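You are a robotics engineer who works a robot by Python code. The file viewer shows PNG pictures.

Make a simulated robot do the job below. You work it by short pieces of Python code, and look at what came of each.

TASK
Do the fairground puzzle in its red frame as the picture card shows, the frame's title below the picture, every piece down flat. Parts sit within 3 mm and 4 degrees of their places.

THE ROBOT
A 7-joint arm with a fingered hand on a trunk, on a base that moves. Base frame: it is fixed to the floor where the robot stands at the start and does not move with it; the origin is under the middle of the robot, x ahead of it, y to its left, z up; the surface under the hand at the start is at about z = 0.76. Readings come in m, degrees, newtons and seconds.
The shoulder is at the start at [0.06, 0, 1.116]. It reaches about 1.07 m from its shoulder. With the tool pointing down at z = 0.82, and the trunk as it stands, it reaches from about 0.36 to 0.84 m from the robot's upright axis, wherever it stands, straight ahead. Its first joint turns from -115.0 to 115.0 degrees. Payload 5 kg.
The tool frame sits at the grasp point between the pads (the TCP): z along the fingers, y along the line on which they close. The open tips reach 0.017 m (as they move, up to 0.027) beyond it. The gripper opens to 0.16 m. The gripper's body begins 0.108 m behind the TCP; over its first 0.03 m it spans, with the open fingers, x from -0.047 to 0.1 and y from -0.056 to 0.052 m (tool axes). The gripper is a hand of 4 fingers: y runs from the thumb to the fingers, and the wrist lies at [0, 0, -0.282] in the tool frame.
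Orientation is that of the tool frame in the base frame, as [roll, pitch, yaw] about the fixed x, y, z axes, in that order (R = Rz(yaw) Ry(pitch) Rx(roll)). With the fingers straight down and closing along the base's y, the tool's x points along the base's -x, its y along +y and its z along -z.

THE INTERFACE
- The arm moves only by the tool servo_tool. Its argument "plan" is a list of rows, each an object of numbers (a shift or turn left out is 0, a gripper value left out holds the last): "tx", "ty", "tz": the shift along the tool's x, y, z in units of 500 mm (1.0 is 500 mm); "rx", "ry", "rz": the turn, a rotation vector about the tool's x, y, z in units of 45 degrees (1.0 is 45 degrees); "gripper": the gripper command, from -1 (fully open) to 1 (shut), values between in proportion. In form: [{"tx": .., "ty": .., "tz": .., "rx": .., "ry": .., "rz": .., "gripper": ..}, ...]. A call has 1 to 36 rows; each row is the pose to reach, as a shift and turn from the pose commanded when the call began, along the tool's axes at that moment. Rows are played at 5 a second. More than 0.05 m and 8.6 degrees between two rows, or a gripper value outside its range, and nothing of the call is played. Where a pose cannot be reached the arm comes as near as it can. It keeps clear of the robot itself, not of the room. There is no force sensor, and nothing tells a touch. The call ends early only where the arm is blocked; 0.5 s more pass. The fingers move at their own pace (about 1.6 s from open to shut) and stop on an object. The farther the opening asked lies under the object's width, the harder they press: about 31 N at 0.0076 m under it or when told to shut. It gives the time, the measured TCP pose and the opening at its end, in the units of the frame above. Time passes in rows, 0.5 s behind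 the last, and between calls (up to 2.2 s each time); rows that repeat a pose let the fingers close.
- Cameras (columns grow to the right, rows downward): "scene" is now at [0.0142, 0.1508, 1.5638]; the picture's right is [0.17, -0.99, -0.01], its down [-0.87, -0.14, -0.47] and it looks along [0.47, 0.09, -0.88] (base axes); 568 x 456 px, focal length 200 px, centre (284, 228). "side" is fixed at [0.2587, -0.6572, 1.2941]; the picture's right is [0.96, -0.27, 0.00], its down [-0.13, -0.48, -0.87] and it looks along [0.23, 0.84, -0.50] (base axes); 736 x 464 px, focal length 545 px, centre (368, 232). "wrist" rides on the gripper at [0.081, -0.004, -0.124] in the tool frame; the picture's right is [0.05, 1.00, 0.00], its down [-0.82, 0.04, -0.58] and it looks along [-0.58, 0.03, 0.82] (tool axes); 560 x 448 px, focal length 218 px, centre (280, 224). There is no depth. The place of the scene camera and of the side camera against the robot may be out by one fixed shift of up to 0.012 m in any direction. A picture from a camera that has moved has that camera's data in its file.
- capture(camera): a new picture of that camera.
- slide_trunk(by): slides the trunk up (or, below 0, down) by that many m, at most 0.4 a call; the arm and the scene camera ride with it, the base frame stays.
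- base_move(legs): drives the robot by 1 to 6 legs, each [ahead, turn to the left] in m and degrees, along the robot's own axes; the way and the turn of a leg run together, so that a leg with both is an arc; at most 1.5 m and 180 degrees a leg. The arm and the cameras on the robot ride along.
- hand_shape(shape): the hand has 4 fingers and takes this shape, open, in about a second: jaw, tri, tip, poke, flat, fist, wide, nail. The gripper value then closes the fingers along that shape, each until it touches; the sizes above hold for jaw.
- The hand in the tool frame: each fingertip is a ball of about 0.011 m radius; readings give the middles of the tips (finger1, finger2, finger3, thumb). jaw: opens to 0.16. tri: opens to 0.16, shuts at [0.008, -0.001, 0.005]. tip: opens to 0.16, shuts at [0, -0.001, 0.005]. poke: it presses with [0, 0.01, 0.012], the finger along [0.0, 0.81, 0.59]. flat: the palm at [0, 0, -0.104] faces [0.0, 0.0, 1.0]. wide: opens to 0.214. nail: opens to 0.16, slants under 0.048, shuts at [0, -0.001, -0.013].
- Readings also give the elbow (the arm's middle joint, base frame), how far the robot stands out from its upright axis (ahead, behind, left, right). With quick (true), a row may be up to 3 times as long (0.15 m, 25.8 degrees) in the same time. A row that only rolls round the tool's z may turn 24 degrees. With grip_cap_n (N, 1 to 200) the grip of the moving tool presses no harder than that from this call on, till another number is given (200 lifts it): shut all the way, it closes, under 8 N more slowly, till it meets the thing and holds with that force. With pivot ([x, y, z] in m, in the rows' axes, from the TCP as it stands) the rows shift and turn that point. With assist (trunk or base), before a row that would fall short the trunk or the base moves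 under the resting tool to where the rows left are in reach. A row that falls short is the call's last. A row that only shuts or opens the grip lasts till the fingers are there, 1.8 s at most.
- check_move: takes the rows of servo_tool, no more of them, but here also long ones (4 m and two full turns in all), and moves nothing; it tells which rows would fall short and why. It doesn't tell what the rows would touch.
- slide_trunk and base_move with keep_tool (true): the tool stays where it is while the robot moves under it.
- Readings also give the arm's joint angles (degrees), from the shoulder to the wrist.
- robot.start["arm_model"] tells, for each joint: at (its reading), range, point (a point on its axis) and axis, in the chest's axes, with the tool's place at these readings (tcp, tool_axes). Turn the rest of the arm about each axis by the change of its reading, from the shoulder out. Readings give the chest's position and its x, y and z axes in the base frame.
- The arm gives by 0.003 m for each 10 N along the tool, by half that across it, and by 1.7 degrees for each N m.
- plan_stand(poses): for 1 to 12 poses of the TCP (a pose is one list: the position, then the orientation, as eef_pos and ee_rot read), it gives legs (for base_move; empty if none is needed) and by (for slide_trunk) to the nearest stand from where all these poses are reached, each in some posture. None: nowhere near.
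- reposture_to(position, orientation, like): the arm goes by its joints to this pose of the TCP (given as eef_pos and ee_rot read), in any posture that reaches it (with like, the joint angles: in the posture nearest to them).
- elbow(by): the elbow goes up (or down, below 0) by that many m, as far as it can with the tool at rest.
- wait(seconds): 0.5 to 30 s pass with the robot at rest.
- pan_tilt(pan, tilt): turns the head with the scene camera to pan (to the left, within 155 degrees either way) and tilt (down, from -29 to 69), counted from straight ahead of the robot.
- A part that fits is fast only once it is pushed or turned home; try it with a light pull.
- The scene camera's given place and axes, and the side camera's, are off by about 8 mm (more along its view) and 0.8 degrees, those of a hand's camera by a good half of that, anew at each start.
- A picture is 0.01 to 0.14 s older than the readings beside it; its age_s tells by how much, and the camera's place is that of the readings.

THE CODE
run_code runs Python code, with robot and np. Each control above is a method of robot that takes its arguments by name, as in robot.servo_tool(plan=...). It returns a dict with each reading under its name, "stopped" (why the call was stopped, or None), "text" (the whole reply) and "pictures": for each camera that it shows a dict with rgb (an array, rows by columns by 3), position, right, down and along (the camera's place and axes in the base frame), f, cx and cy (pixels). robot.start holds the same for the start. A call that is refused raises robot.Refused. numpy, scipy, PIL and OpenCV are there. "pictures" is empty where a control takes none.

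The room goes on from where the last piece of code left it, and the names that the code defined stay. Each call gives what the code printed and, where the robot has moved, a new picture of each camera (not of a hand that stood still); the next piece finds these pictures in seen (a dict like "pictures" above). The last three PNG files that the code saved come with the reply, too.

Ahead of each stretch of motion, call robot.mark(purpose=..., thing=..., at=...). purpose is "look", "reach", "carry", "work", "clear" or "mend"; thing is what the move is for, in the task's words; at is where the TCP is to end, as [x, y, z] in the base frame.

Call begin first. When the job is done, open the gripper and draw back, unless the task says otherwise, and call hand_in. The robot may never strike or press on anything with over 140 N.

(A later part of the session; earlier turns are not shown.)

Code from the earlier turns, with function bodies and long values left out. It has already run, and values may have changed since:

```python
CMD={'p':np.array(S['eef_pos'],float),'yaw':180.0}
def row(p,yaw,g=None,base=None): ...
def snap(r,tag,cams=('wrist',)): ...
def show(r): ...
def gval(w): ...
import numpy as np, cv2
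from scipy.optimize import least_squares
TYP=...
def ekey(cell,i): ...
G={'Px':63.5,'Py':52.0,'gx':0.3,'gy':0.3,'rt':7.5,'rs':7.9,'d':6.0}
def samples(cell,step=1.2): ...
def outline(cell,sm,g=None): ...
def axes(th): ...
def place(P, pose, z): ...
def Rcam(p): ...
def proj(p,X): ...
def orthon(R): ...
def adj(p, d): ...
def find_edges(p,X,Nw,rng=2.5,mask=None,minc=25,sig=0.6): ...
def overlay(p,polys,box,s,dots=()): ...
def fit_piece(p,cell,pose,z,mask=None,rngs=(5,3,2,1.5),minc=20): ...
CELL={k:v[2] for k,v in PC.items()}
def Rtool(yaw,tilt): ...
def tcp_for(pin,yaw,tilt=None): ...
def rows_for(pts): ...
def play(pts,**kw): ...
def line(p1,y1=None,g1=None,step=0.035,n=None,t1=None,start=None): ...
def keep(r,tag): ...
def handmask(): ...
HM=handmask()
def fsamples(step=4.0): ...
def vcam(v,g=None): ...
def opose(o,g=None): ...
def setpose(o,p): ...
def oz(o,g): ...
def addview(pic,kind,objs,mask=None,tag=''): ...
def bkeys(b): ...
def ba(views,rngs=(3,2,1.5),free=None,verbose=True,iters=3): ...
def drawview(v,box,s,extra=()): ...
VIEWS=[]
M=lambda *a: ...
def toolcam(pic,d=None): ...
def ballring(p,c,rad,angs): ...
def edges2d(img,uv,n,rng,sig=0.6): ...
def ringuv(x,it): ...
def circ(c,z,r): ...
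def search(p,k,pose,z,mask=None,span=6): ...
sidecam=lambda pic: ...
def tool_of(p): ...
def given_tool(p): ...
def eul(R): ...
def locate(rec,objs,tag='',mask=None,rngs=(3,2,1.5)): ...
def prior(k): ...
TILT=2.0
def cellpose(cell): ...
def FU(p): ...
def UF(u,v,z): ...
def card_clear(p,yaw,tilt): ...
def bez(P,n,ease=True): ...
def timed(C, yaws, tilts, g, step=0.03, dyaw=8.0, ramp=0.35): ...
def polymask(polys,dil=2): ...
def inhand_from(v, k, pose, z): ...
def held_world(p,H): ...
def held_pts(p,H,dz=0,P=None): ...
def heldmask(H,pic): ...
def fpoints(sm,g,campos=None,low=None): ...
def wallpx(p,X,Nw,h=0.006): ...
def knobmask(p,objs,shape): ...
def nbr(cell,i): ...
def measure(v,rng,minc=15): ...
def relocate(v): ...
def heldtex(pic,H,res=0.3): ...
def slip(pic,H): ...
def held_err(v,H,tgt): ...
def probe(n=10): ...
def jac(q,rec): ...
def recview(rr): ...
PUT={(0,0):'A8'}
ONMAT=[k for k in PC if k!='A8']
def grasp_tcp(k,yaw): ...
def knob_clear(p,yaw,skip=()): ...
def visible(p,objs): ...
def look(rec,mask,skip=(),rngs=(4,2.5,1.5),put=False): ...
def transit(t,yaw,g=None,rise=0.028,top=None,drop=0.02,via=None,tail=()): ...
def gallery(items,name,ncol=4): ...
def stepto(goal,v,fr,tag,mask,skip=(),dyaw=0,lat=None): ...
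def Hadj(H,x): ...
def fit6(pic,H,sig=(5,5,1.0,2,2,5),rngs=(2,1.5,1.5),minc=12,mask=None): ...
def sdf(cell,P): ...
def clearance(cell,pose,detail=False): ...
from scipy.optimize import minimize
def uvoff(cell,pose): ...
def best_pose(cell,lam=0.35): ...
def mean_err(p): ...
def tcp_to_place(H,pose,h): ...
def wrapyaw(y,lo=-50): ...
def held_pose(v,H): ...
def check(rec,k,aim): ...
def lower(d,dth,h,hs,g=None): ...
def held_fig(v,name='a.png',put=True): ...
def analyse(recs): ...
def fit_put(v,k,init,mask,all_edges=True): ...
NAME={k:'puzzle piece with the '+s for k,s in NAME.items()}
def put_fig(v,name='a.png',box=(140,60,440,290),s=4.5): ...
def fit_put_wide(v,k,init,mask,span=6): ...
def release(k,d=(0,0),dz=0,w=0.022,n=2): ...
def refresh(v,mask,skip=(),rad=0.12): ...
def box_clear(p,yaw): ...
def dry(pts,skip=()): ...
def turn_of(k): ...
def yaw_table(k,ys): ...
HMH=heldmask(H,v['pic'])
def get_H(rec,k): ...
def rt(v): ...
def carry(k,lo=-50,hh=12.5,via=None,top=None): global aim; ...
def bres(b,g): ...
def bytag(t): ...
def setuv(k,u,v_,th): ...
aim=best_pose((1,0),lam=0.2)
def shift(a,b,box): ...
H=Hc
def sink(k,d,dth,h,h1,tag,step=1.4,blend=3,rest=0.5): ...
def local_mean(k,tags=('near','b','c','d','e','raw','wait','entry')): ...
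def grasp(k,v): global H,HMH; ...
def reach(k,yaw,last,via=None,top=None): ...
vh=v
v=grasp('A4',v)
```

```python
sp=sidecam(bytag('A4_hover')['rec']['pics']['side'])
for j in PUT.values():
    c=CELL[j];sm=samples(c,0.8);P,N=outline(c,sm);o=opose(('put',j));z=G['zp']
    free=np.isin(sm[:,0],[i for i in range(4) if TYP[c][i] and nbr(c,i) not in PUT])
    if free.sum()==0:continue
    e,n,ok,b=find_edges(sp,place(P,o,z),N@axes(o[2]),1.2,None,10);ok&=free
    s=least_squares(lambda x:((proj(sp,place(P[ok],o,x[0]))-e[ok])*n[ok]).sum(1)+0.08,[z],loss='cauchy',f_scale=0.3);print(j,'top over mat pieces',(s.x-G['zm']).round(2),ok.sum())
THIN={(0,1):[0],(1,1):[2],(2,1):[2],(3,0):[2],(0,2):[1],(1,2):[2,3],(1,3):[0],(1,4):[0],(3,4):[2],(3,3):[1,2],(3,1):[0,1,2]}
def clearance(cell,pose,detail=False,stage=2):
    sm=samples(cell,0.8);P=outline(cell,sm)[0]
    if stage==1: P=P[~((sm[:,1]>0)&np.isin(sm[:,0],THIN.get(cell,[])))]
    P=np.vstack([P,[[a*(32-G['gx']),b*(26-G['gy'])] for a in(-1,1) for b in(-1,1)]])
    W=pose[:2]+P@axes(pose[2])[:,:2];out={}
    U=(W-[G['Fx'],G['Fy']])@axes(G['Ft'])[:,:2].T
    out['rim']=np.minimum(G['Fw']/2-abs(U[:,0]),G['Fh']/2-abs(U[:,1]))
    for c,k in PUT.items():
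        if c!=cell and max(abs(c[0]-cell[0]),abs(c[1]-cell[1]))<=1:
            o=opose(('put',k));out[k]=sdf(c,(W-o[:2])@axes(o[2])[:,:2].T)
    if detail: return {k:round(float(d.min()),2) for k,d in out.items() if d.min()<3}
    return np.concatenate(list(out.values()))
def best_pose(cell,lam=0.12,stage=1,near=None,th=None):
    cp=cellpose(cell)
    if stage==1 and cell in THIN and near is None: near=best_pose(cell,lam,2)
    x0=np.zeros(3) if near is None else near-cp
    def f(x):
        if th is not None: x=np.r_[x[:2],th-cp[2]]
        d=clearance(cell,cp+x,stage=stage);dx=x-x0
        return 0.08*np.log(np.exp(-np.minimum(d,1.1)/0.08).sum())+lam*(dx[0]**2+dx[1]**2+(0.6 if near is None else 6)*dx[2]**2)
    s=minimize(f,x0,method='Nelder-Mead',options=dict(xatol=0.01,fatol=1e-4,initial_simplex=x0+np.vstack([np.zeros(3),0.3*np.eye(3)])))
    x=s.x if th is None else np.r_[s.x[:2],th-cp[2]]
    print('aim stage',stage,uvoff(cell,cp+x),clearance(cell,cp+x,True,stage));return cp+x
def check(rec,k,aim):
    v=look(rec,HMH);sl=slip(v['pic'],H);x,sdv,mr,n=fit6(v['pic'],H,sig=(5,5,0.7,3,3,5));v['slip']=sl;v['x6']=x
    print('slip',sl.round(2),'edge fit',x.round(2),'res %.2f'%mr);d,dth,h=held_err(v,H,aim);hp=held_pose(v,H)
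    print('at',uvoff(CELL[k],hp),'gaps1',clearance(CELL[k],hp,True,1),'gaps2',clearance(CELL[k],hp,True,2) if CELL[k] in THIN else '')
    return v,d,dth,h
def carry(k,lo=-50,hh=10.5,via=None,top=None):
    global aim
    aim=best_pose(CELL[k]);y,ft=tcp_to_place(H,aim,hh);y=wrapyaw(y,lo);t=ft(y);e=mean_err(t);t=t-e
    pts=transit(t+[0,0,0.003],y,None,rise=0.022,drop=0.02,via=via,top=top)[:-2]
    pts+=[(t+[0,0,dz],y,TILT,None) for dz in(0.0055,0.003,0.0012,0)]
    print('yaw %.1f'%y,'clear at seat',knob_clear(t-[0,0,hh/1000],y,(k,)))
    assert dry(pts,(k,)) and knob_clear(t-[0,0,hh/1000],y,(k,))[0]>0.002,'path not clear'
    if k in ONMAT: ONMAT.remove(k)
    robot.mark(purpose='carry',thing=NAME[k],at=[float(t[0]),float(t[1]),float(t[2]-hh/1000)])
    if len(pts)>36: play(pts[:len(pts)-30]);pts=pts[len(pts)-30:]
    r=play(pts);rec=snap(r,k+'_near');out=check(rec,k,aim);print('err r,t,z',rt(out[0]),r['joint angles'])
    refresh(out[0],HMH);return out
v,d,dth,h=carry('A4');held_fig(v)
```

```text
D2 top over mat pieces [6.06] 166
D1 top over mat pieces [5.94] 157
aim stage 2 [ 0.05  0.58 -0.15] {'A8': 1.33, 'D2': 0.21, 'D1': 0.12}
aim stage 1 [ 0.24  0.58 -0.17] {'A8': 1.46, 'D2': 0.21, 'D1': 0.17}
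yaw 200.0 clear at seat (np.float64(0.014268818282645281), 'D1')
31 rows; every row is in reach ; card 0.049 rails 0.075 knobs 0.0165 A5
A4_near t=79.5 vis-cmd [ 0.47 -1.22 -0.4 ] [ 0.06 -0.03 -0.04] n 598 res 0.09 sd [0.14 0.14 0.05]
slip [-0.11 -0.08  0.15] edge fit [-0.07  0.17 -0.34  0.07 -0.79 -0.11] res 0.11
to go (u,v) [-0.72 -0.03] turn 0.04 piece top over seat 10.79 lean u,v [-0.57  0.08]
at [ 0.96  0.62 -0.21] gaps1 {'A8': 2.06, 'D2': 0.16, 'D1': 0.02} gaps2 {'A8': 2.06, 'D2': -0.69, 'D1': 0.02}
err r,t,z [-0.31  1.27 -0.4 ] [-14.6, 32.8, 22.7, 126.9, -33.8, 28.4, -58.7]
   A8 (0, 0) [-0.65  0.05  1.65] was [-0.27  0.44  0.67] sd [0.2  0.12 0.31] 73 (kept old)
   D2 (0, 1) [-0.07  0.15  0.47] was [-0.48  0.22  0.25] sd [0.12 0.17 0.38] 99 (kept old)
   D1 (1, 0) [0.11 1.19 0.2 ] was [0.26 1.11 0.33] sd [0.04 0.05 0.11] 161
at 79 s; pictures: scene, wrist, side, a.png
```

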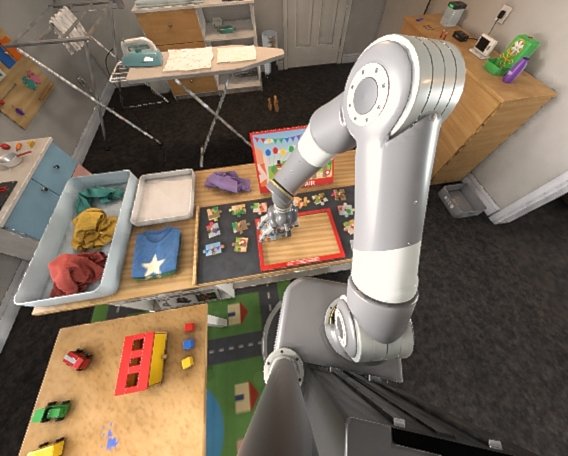

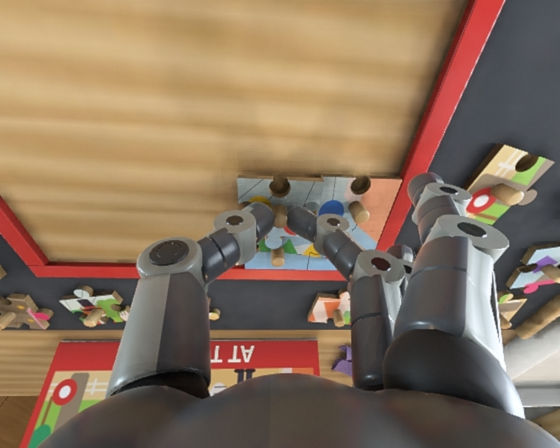

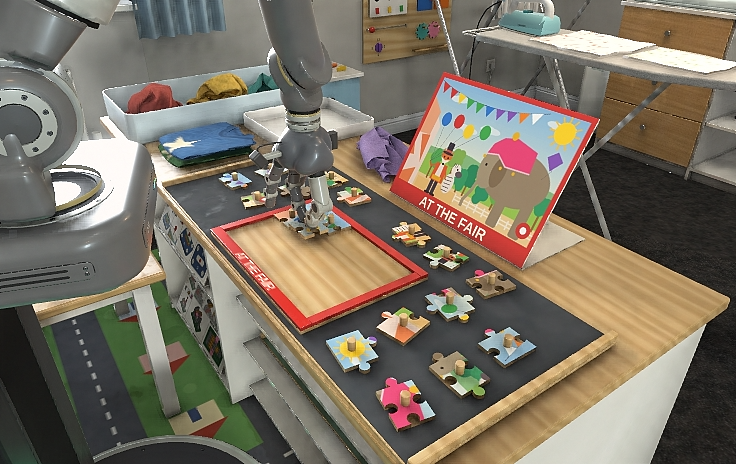

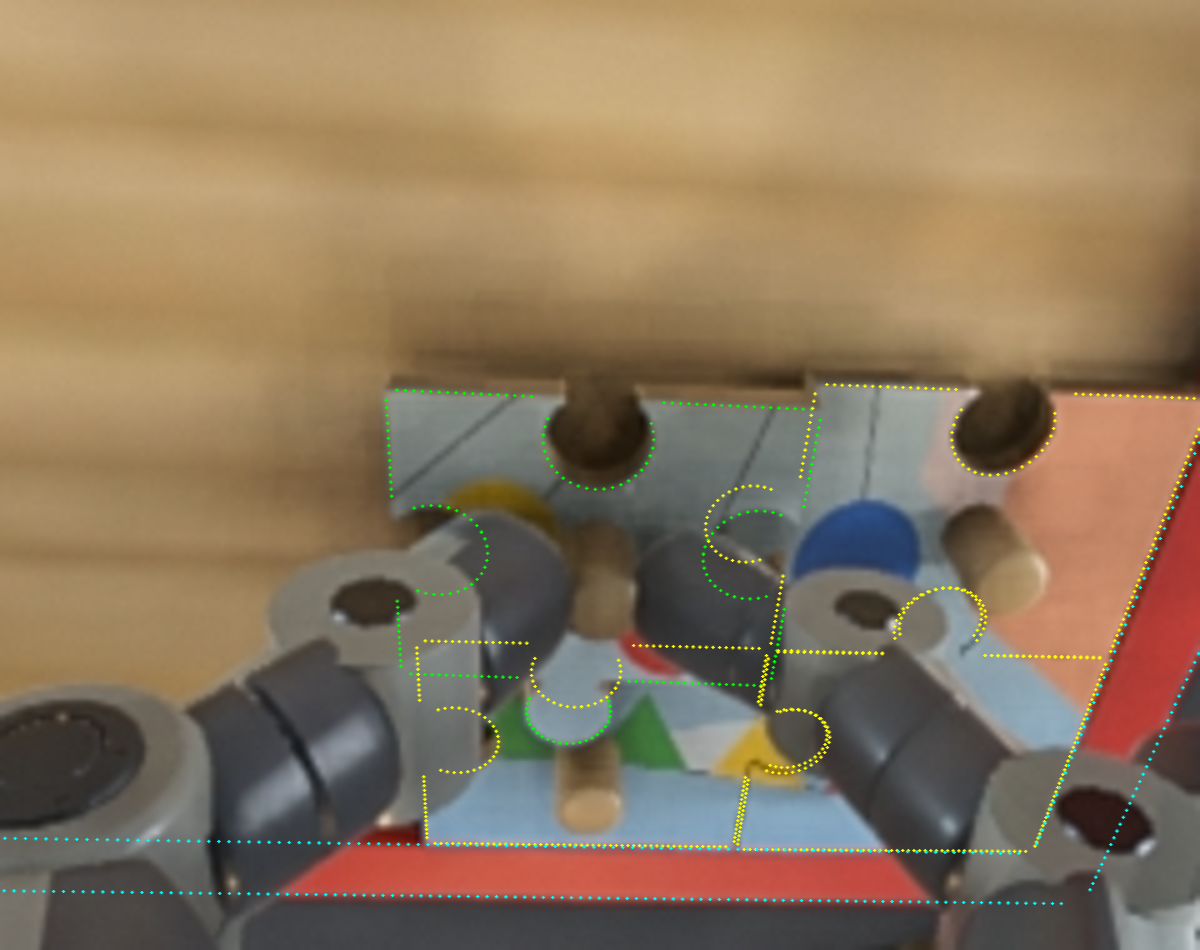

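```python
G['zp']=G['zm']+5.9
def uvpose(cell,u,v_,th): return cellpose(cell)+np.r_[np.array([u,v_])@axes(G['Ft'])[:,:2],th]
k='A4';aim=uvpose((1,1),0.2,0.85,-0.2);print(clearance((1,1),aim,True,1))
d,dth,h=held_err(v,H,aim)
def local_mean(k,tags=('near','b','c','d','e','raw','wait'),w0=0.5):
    E=[w['err'] for w in VIEWS if 'err' in w and w['tag'] in [k+'_'+t for t in tags]]
    return (np.sum(E,0)+w0*mean_err(CMD['p'])*1000)/(len(E)+w0)
def aimed(k,v,d,h):
    m=local_mean(k);print('mean err',m.round(2));return d+(v['err']-m)[:2],h+(m-v['err'])[2]
dc,hc=aimed(k,v,d,h)
v,d,dth,h=sink(k,dc,dth,hc,7.5,'b',step=1.2,blend=2,rest=0)
```

```text
{'A8': 1.28, 'D2': -0.07, 'D1': 0.45}
to go (u,v) [-0.76  0.23] turn 0.01 piece top over seat 10.59 lean u,v [-0.57  0.08]
mean err [ 0.41 -1.06 -0.46]
A4_b t=80.3 vis-cmd [-0.19 -0.69 -0.89] [ 0.05 -0.03 -0.07] n 580 res 0.10 sd [0.14 0.14 0.05]
slip [-0.07 -0.05  0.32] edge fit [ 0.01  0.12 -0.2   0.09 -1.69 -0.2 ] res 0.10
to go (u,v) [0.55 0.45] turn 0.03 piece top over seat 7.07 lean u,v [-0.56  0.08]
at [-0.35  0.4  -0.23] gaps1 {'A8': 1.22, 'D2': 0.36, 'D1': -0.1} gaps2 {'A8': 1.22, 'D2': 0.36, 'D1': -0.1}
err r,t,z [-0.56  0.45 -0.89] [-15.2, 33.3, 22.3, 126.8, -34.0, 27.9, -58.1]
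at 80 s; pictures: scene, wrist, side
```

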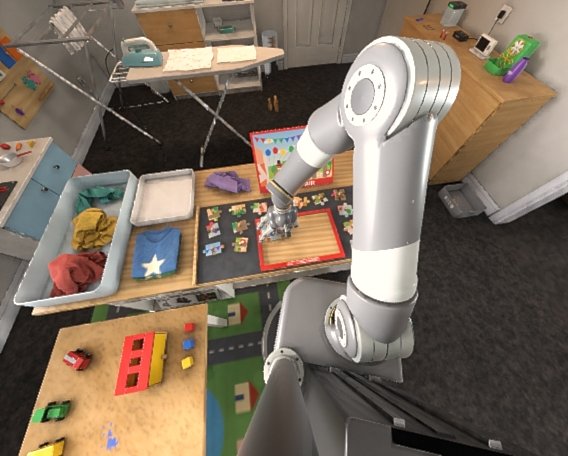

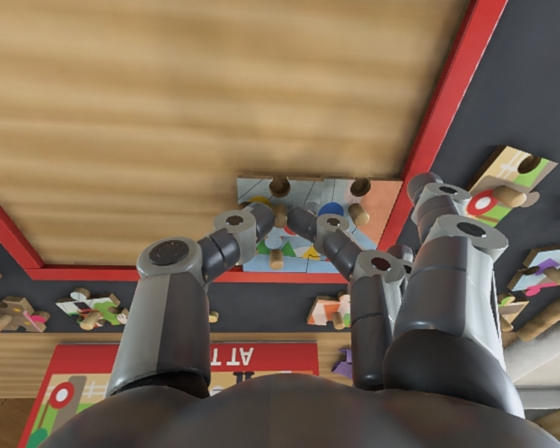

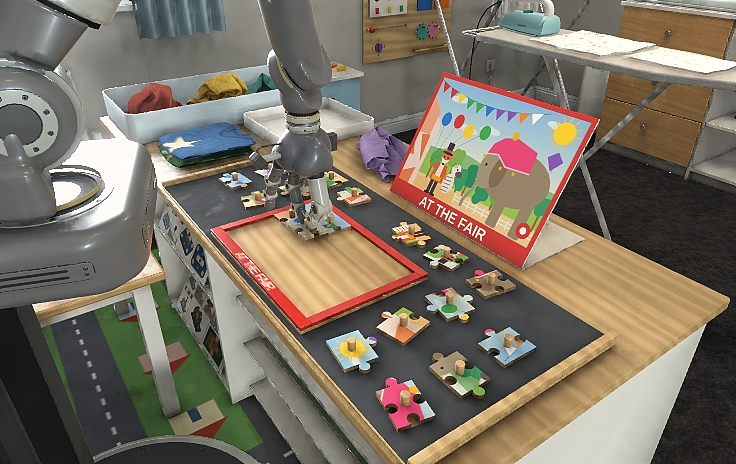

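```python
def entry(k,v,d,dth,h,h1=4.4,drift=(0,0),step=0.55,tag='entry',hs=6.0):
    dc,hc=aimed(k,v,d,h);p0=CMD['p'].copy();y=CMD['yaw']+dth;dr=np.asarray(drift,float)@axes(G['Ft'])[:,:2]
    n=max(1,int(np.ceil((hc-h1)/step)));hh=np.linspace(hc,h1,n+1)[1:]
    pts=[(p0+np.r_[dc+dr*np.clip((hs-x)/(hs-h1),0,1),x-hc]/1000,y,TILT,None) for x in hh]
    r=play(pts);rec=snap(r,k+'_'+tag);out=check(rec,k,aim);print('err r,t,z',rt(out[0]),r['width']);return out
v,d,dth,h=entry(k,v,d,dth,h,drift=(-0.1,-0.55));held_fig(v)
```

```text
mean err [ 0.15 -0.91 -0.65]
A4_entry t=81.7 vis-cmd [ 0.47 -0.77 -0.82] [ 0.05  0.   -0.11] n 567 res 0.10 sd [0.14 0.14 0.05]
slip [-0.09 -0.06  0.38] edge fit [ 0.03  0.15 -0.28  0.15 -1.96 -0.3 ] res 0.11
to go (u,v) [0.13 0.21] turn 0.04 piece top over seat 4.23 lean u,v [-0.57  0.04]
at [ 0.07  0.64 -0.24] gaps1 {'A8': 1.29, 'D2': 0.12, 'D1': 0.26} gaps2 {'A8': 1.29, 'D2': 0.12, 'D1': 0.26}
err r,t,z [-0.06  0.9  -0.82] 0.01
at 82 s; pictures: scene, wrist, side, a.png
```

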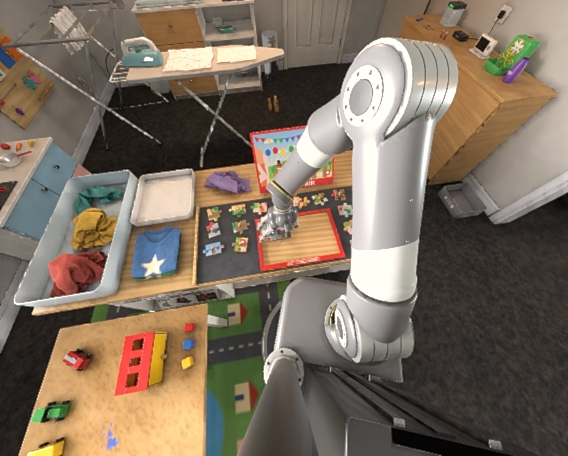

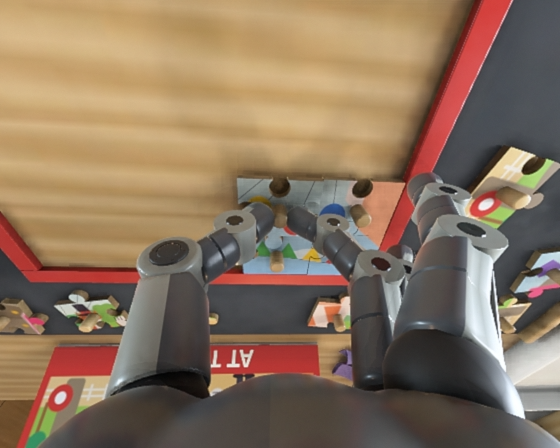

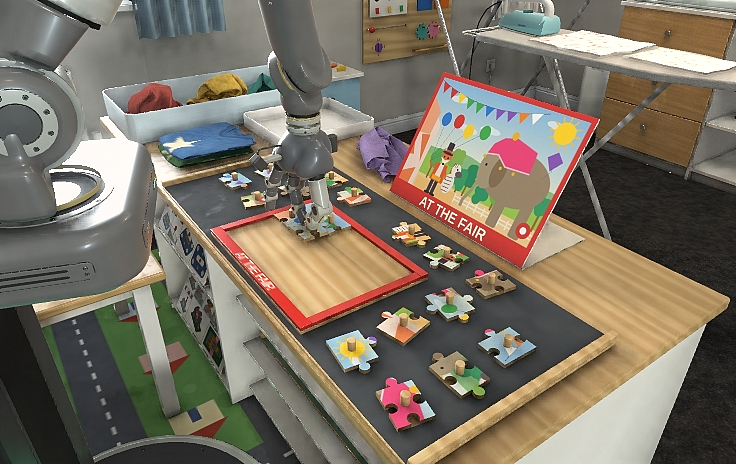

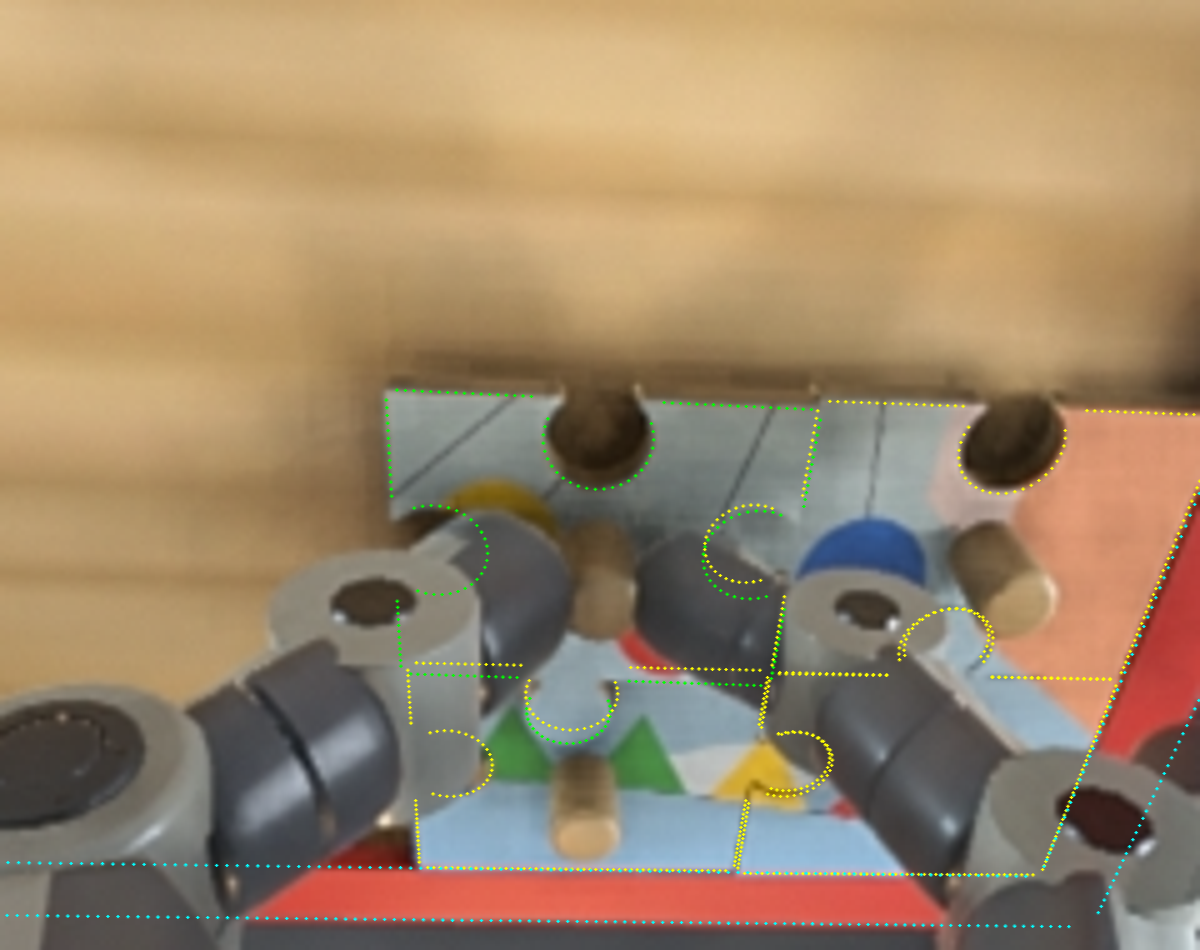

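```python
aim=uvpose((1,1),-0.25,0.15,-0.24);d,dth,h=held_err(v,H,aim)
v,d,dth,h=entry(k,v,d,0,h,h1=1.5,step=0.7,tag='set')
```

```text
to go (u,v) [-0.32 -0.49] turn -0.0 piece top over seat 4.23 lean u,v [-0.57  0.04]
mean err [ 0.16 -0.91 -0.66]
A4_set t=82.8 vis-cmd [ 0.16 -0.04 -1.2 ] [ 0.07 -0.05 -0.13] n 548 res 0.10 sd [0.14 0.14 0.06]
slip [-0.13 -0.1   0.46] edge fit [-0.16 -0.07  0.16 -0.22  0.18  0.56] res 0.11
to go (u,v) [ 0.83 -0.31] turn 0.02 piece top over seat 0.95 lean u,v [-0.57  0.1 ]
at [-1.08  0.46 -0.26] gaps1 {'A8': 1.01, 'D2': 0.3, 'D1': -0.56} gaps2 {'A8': 1.01, 'D2': 0.26, 'D1': -0.56}
err r,t,z [ 0.11  0.12 -1.2 ] 0.01
at 83 s; pictures: scene, wrist, side
```

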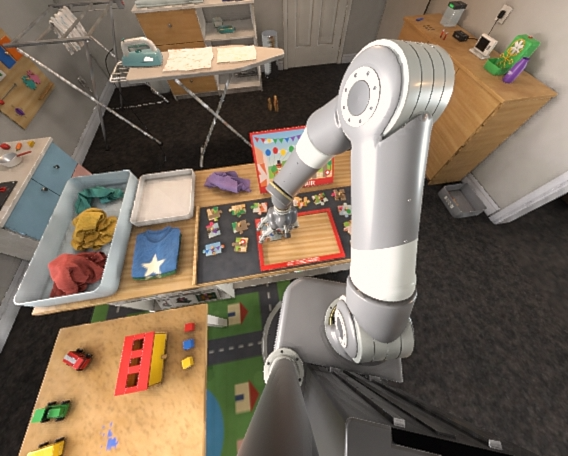

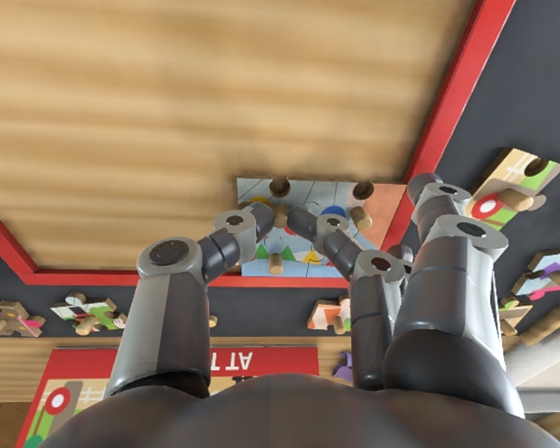

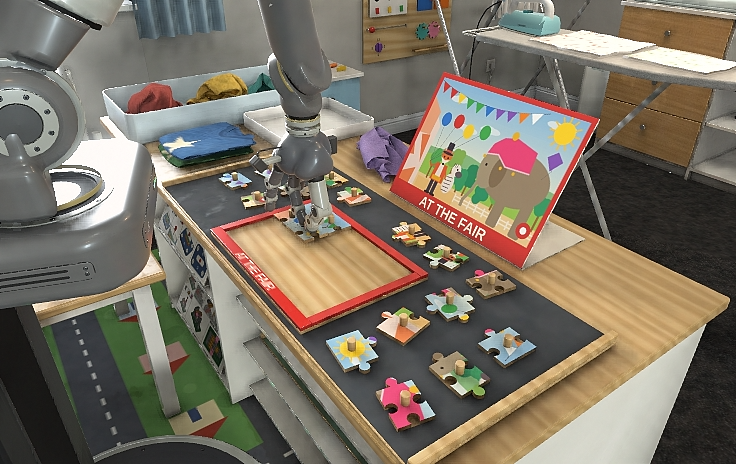

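```python
UV=lambda u,v_: np.array([u,v_])@axes(G['Ft'])[:,:2]
v=release('A4',UV(0.5,-0.3),0.4,n=1);put_fig(v)
```

```text
A4_open t=84.5 vis-cmd [ 0.01  0.3  -0.93] [ 0.07 -0.07 -0.13] n 484 res 0.09 sd [0.14 0.14 0.06]
laid A4 [-1.15  0.18 -0.46] sd [0.04 0.06 0.12] 128 held said [-0.94  0.14 -0.26]
   A8 (0, 0) [-0.67  0.21  1.33] was [-0.27  0.44  0.67] sd [0.18 0.17 0.44] 65 (kept old)
   D2 (0, 1) [-0.09 -0.01  0.85] was [-0.48  0.22  0.25] sd [0.11 0.13 0.3 ] 112 (kept old)
   D1 (1, 0) [-0.4   0.85 -0.39] was [0.11 1.19 0.2 ] sd [0.04 0.05 0.11] 152
at 84 s; pictures: scene, wrist, side, a.png
```

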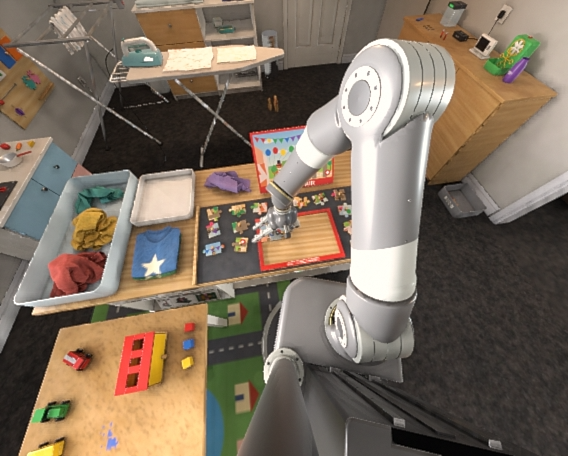

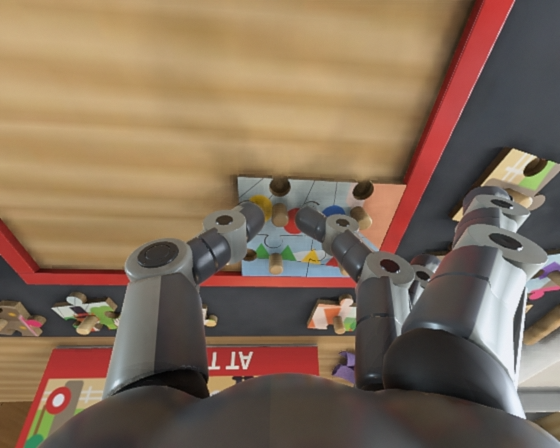

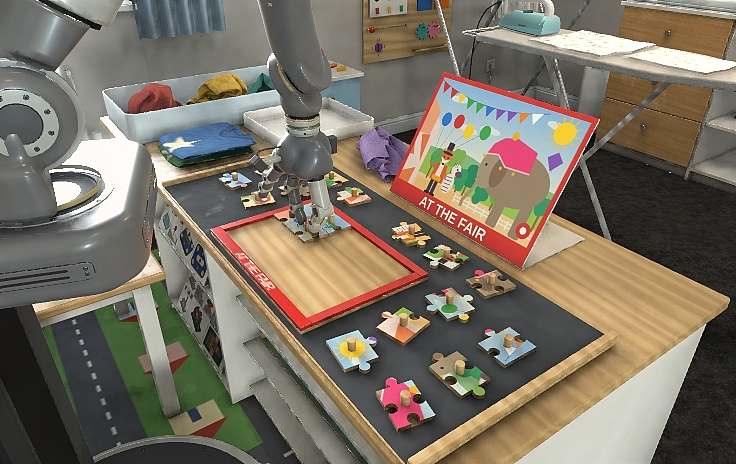

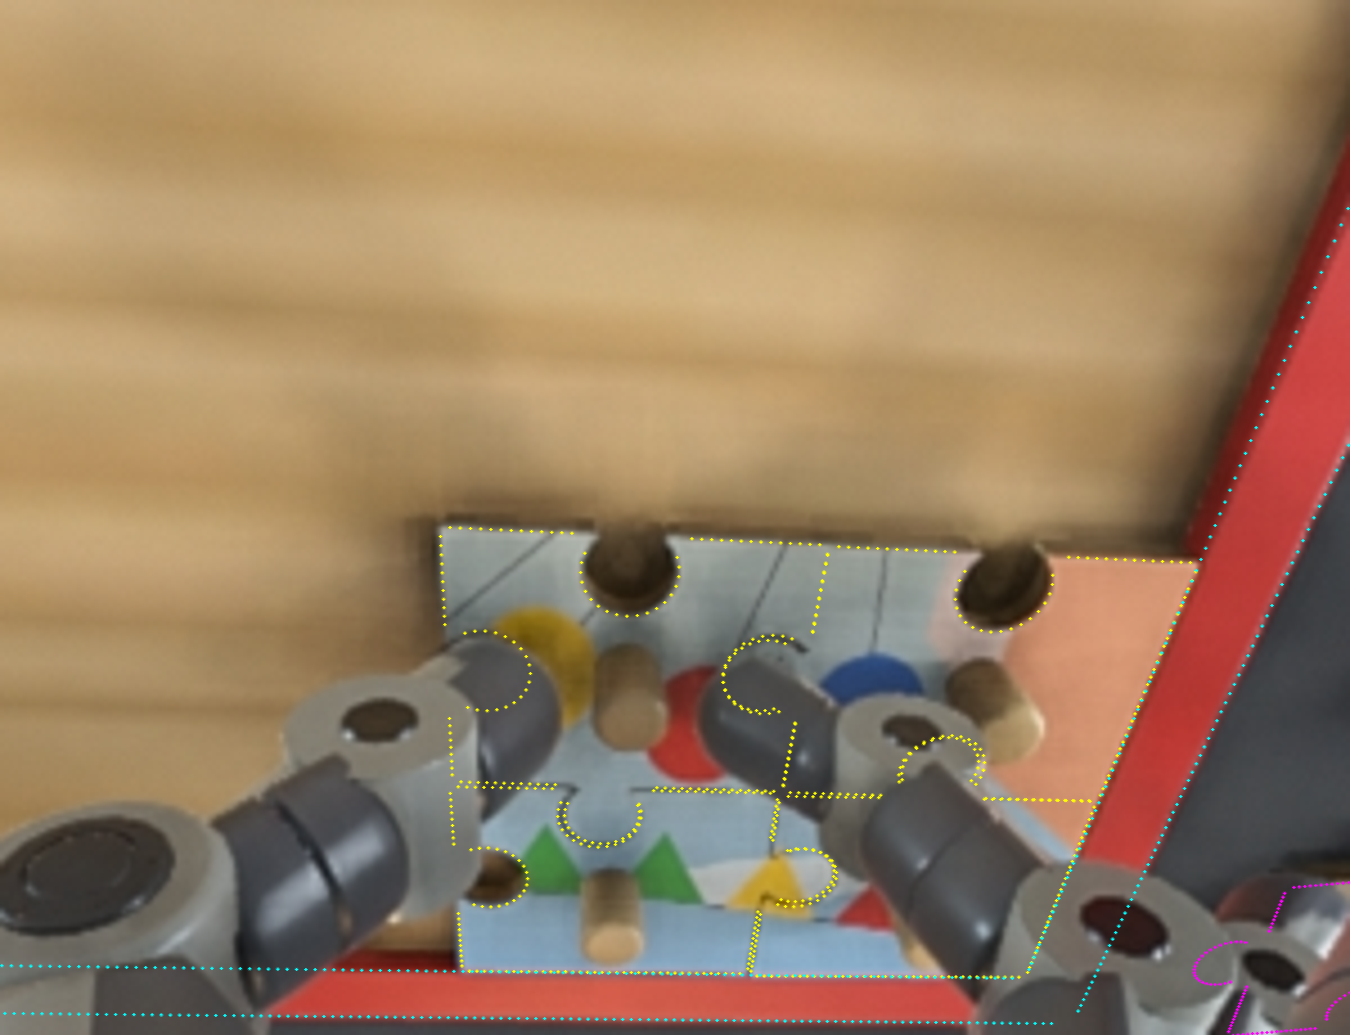

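```python
import inspect
src=inspect.getsource(grasp).replace("0.6*-1.15","0.6*-1.5");exec(src)
print(NAME['A3'],CMD)
yaw_table('A3',[109.6,160,199.6,215])
v=reach('A3',199.6,'A4')
```

```text
puzzle piece with the tent {'p': array([0.39703351, 0.23805335, 0.80236219]), 'yaw': 200.09197152545792, 'tilt': 2.0}
A3 pick 110: knobs 51 rails -16 card -10 ['place -63: knobs 10 card 238']
A3 pick 160: knobs 20 rails -11 card 62 ['place -12: knobs 22 card 246']
A3 pick 200: knobs 9 rails 52 card 75 ['place 27: knobs 18 card 238']
A3 pick 215: knobs -3 rails 76 card 71 ['place 43: knobs 8 card 221']
13 rows; every row is in reach ; card 0.084 rails 0.053 knobs 0.0207 D1
A3_hover t=87.4 vis-cmd [-0.49 -1.1   0.19] [0.   0.03 0.02] n 677 res 0.09 sd [0.09 0.13 0.05]
piece found [-0.07  0.03 -0.01] (np.float64(0.1145094095381414), 105)
at 87 s; pictures: scene, wrist, side
```

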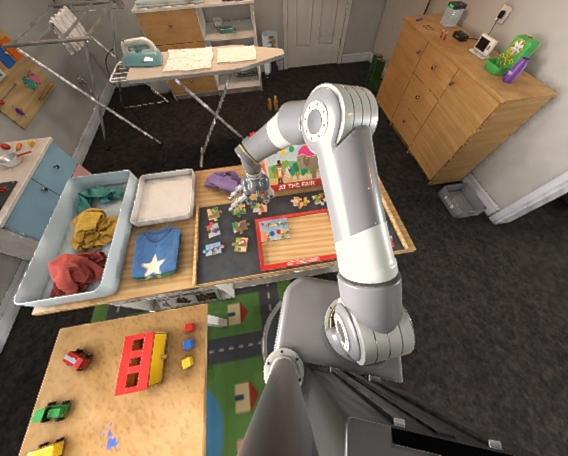

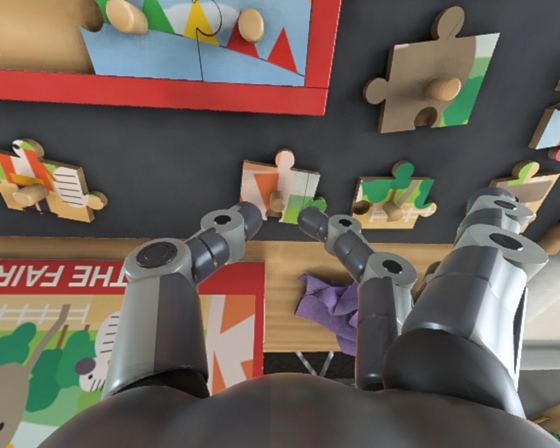

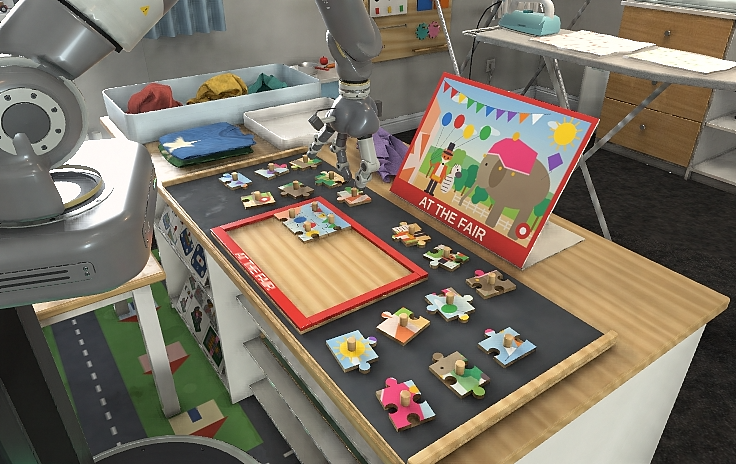

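```python
v=grasp('A3',v);held_fig(v,put=False)
```

```text
width 0.0099 [-0.0001, 0.0123, 0.0057] [0.0001, -0.0175, 0.0033]
A3_shut t=90.0 vis-cmd [ 0.32 -1.14 -1.33] [ 0.02  0.   -0.13] n 491 res 0.10 sd [0.09 0.11 0.04]
in hand [ 0.35 -1.57 20.16] adj [ 0.02  0.05  0.29  0.06 -0.06  0.1 ] sd [0.04 0.08 0.16 0.23 0.28 0.1 ] res 0.087 n 167 moved [ 0.17  0.17 -2.41]
at 90 s; pictures: scene, wrist, side, a.png
```

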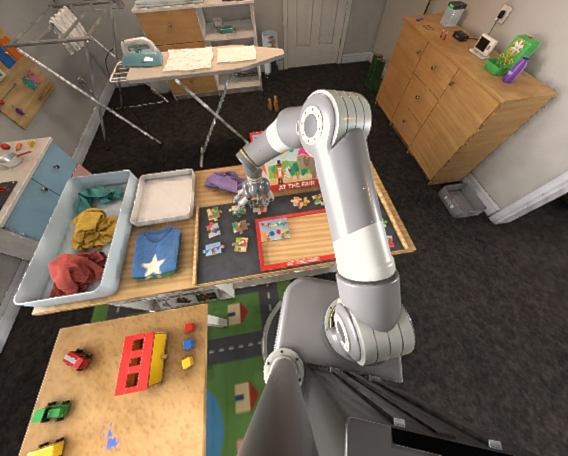

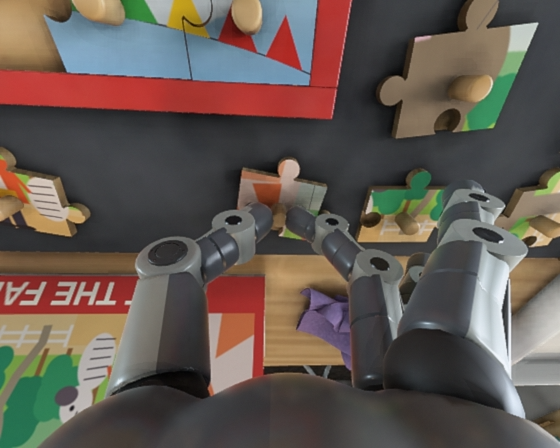

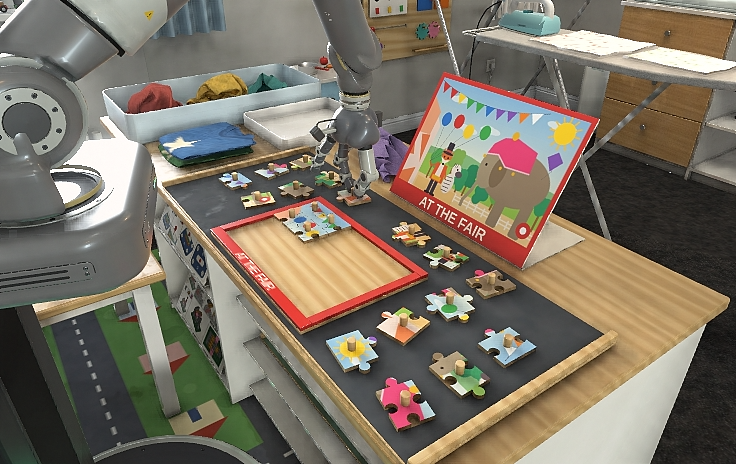

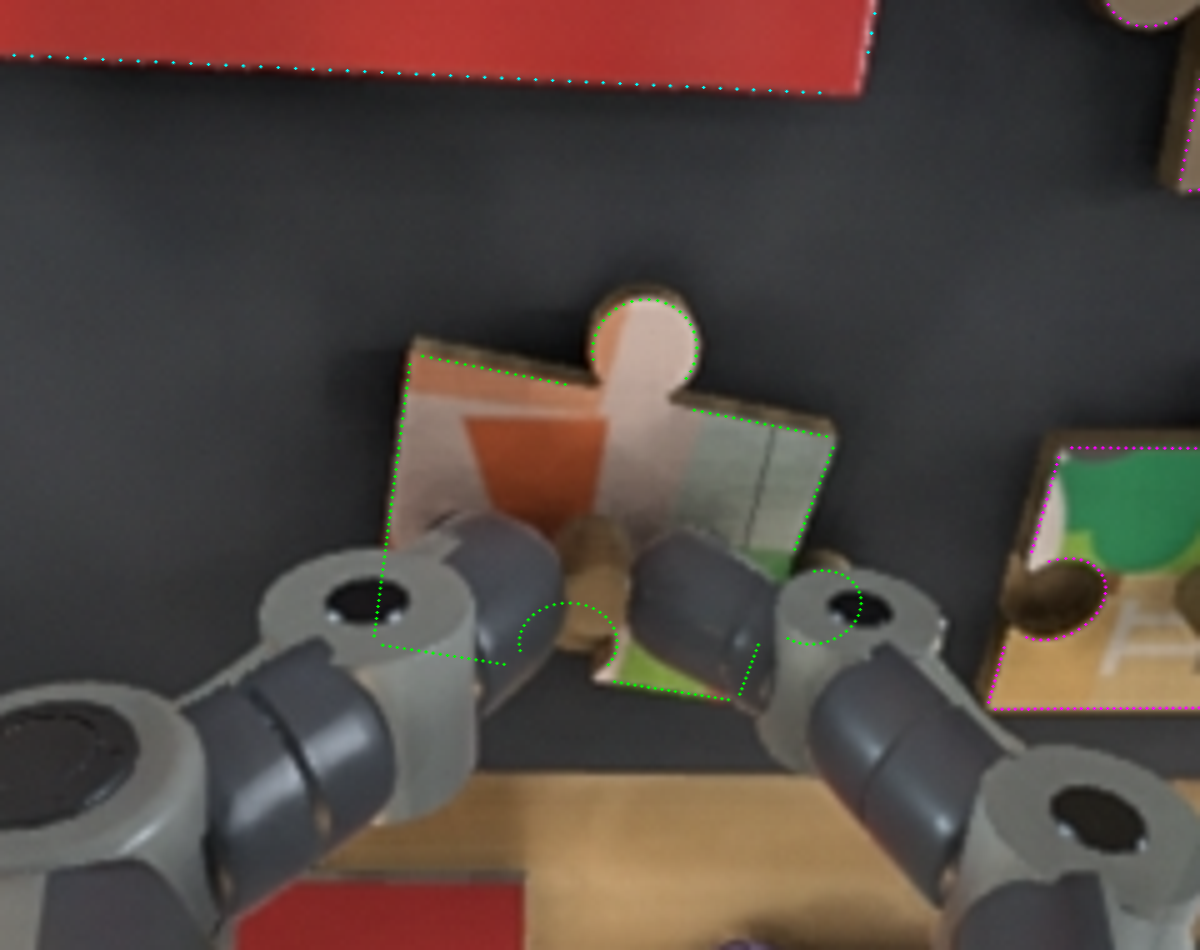

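```python
v,d,dth,h=carry('A3');held_fig(v)
```

```text
aim stage 1 [-0.05  0.32  0.57] {'rim': 0.62, 'D1': 0.49, 'A4': 0.61}
yaw 30.0 clear at seat (np.float64(0.015319036643213813), 'A4')
30 rows; every row is in reach ; card 0.076 rails 0.036 knobs 0.0116 A2
A3_near t=96.3 vis-cmd [ 0.13 -0.99 -1.3 ] [-0.13 -0.01  0.11] n 336 res 0.10 sd [0.11 0.21 0.06]
slip [-0.01  0.03 -0.23] edge fit [-0.08  0.1  -0.01  0.32  0.23 -0.45] res 0.09
to go (u,v) [-0.24  0.11] turn -0.11 piece top over seat 9.92 lean u,v [0.17 0.02]
at [0.19 0.21 0.68] gaps1 {'rim': 0.81, 'D1': 0.28, 'A4': 0.66} gaps2 
err r,t,z [-0.63  0.78 -1.3 ] [-63.2, 30.4, -15.6, 129.9, 7.6, 26.1, 89.6]
   A8 (0, 0) [-0.59  0.73  0.35] was [-0.27  0.44  0.67] sd [0.05 0.05 0.12] 201 
   D1 (1, 0) [-0.46  0.69 -0.44] was [-0.4   0.85 -0.39] sd [0.05 0.05 0.11] 188 
   A4 (1, 1) [-1.35  0.1  -0.24] was [-1.15  0.18 -0.46] sd [0.03 0.04 0.07] 273
at 96 s; pictures: scene, wrist, side, a.png
```

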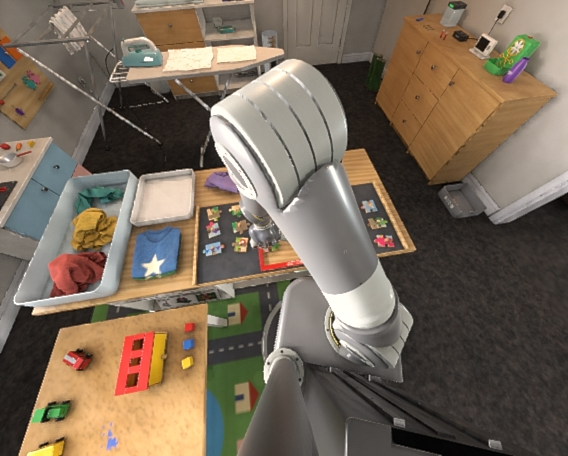

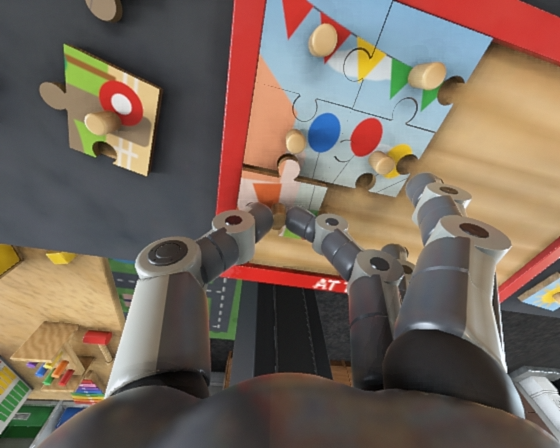

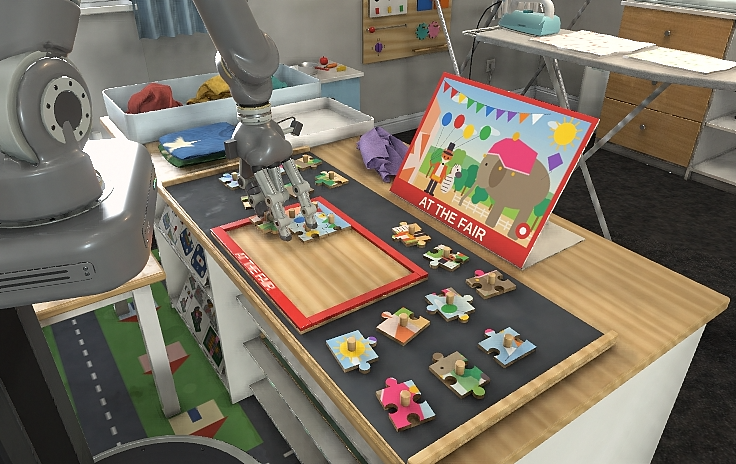

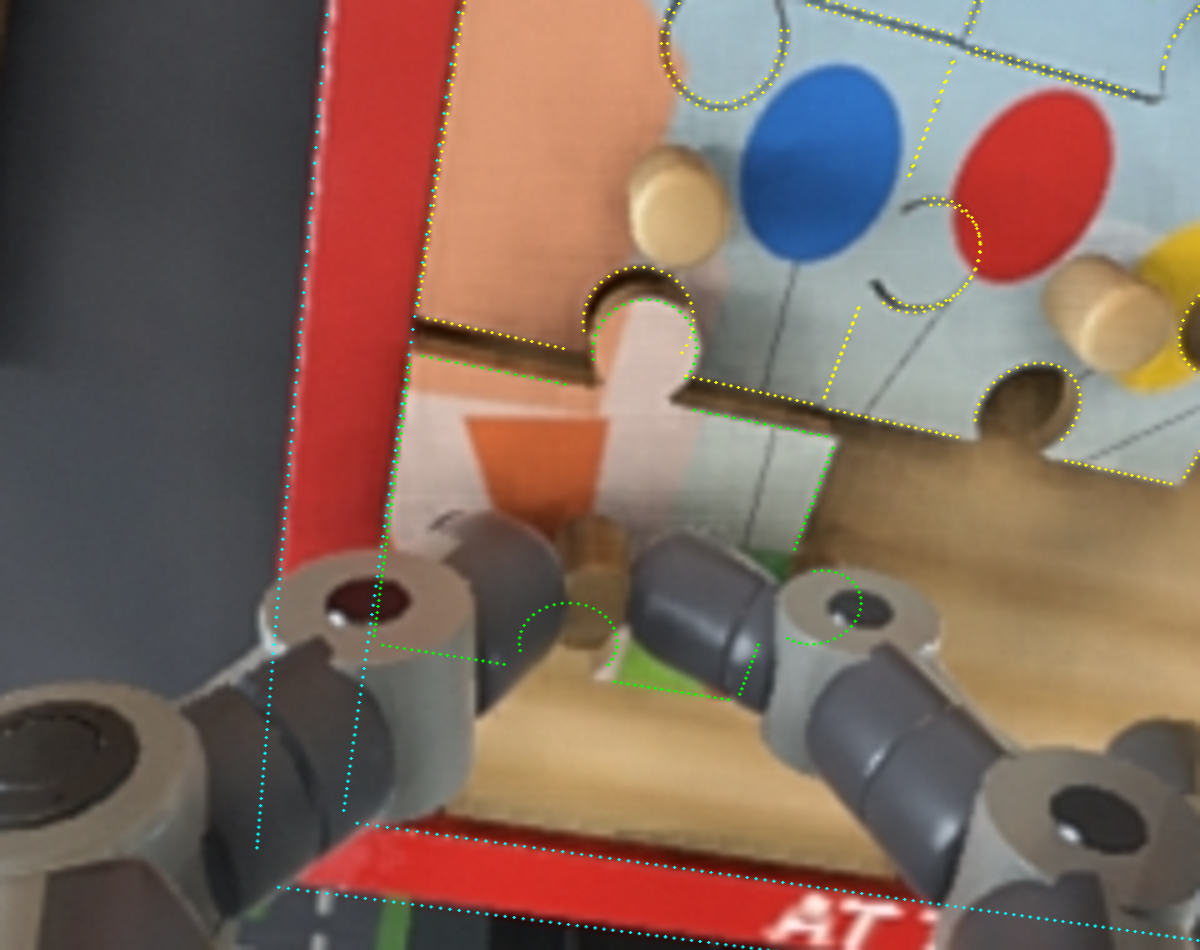

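```python
def rehold(v,w=0.6):
    # take over a small turn in the pinch seen in this view
    global H
    x=np.zeros(6);x[5]=0.5*v['slip'][2]+0.5*v['x6'][5];x[:2]=0.5*(v['slip'][:2]+v['x6'][:2])*w
    H=Hadj(H,x);H['pic']=v['pic']
rehold(v)
aim=best_pose(CELL['A3']);d,dth,h=held_err(v,H,aim)
dc,hc=aimed('A3',v,d,h); v,d,dth,h=sink('A3',dc,dth,hc,7.5,'b',step=1.2,blend=2,rest=0)
```

```text
aim stage 1 [-0.09  0.19  0.55] {'rim': 0.59, 'D1': 0.46, 'A4': 0.55}
to go (u,v) [-0.26 -0.05] turn 0.2 piece top over seat 9.92 lean u,v [0.17 0.02]
mean err [ 0.14 -0.94 -1.15]
A3_b t=97.2 vis-cmd [-0.14 -1.39 -0.5 ] [-0.1  -0.   -0.08] n 332 res 0.11 sd [0.11 0.21 0.06]
slip [-0.   -0.01  0.01] edge fit [-0.03  0.05 -0.03  0.33  0.15 -0.06] res 0.10
to go (u,v) [-0.33  0.41] turn 0.19 piece top over seat 8.15 lean u,v [0.14 0.03]
at [ 0.23 -0.22  0.36] gaps1 {'rim': 1.0, 'D1': -0.1, 'A4': 1.05} gaps2 
err r,t,z [-1.1   0.87 -0.5 ] [-63.1, 30.6, -15.4, 130.0, 7.9, 25.7, 89.6]
at 97 s; pictures: scene, wrist, side
```

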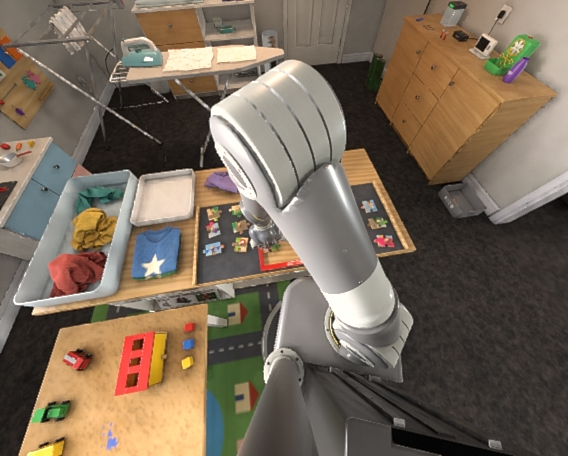

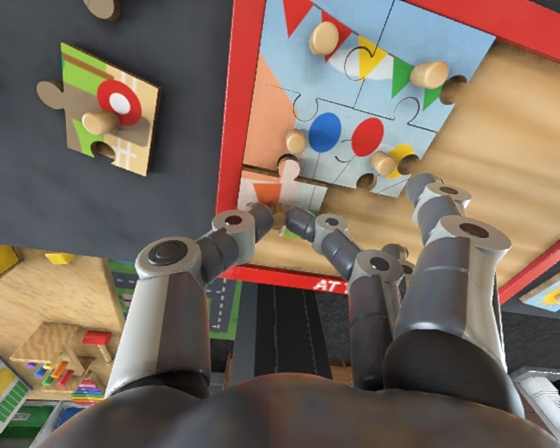

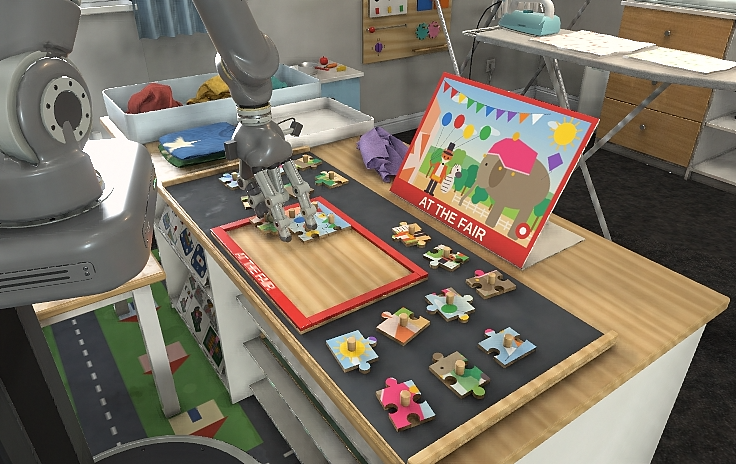

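```python
v,d,dth,h=entry('A3',v,d,dth,h);held_fig(v)
```

```text
mean err [ 0.02 -1.14 -0.88]
A3_entry t=99.2 vis-cmd [ 0.41 -0.55 -0.58] [-0.13 -0.02 -0.24] n 332 res 0.10 sd [0.1  0.21 0.06]
slip [ 0.03  0.01 -0.06] edge fit [ 0.    0.06 -0.06  0.29  0.14 -0.18] res 0.10
to go (u,v) [ 0.42 -0.57] turn 0.16 piece top over seat 4.7 lean u,v [0.18 0.03]
at [-0.51  0.76  0.39] gaps1 {'rim': 0.24, 'D1': 0.28, 'A4': 0.09} gaps2 
err r,t,z [-0.11  0.67 -0.58] 0.0094
at 99 s; pictures: scene, wrist, side, a.png
```

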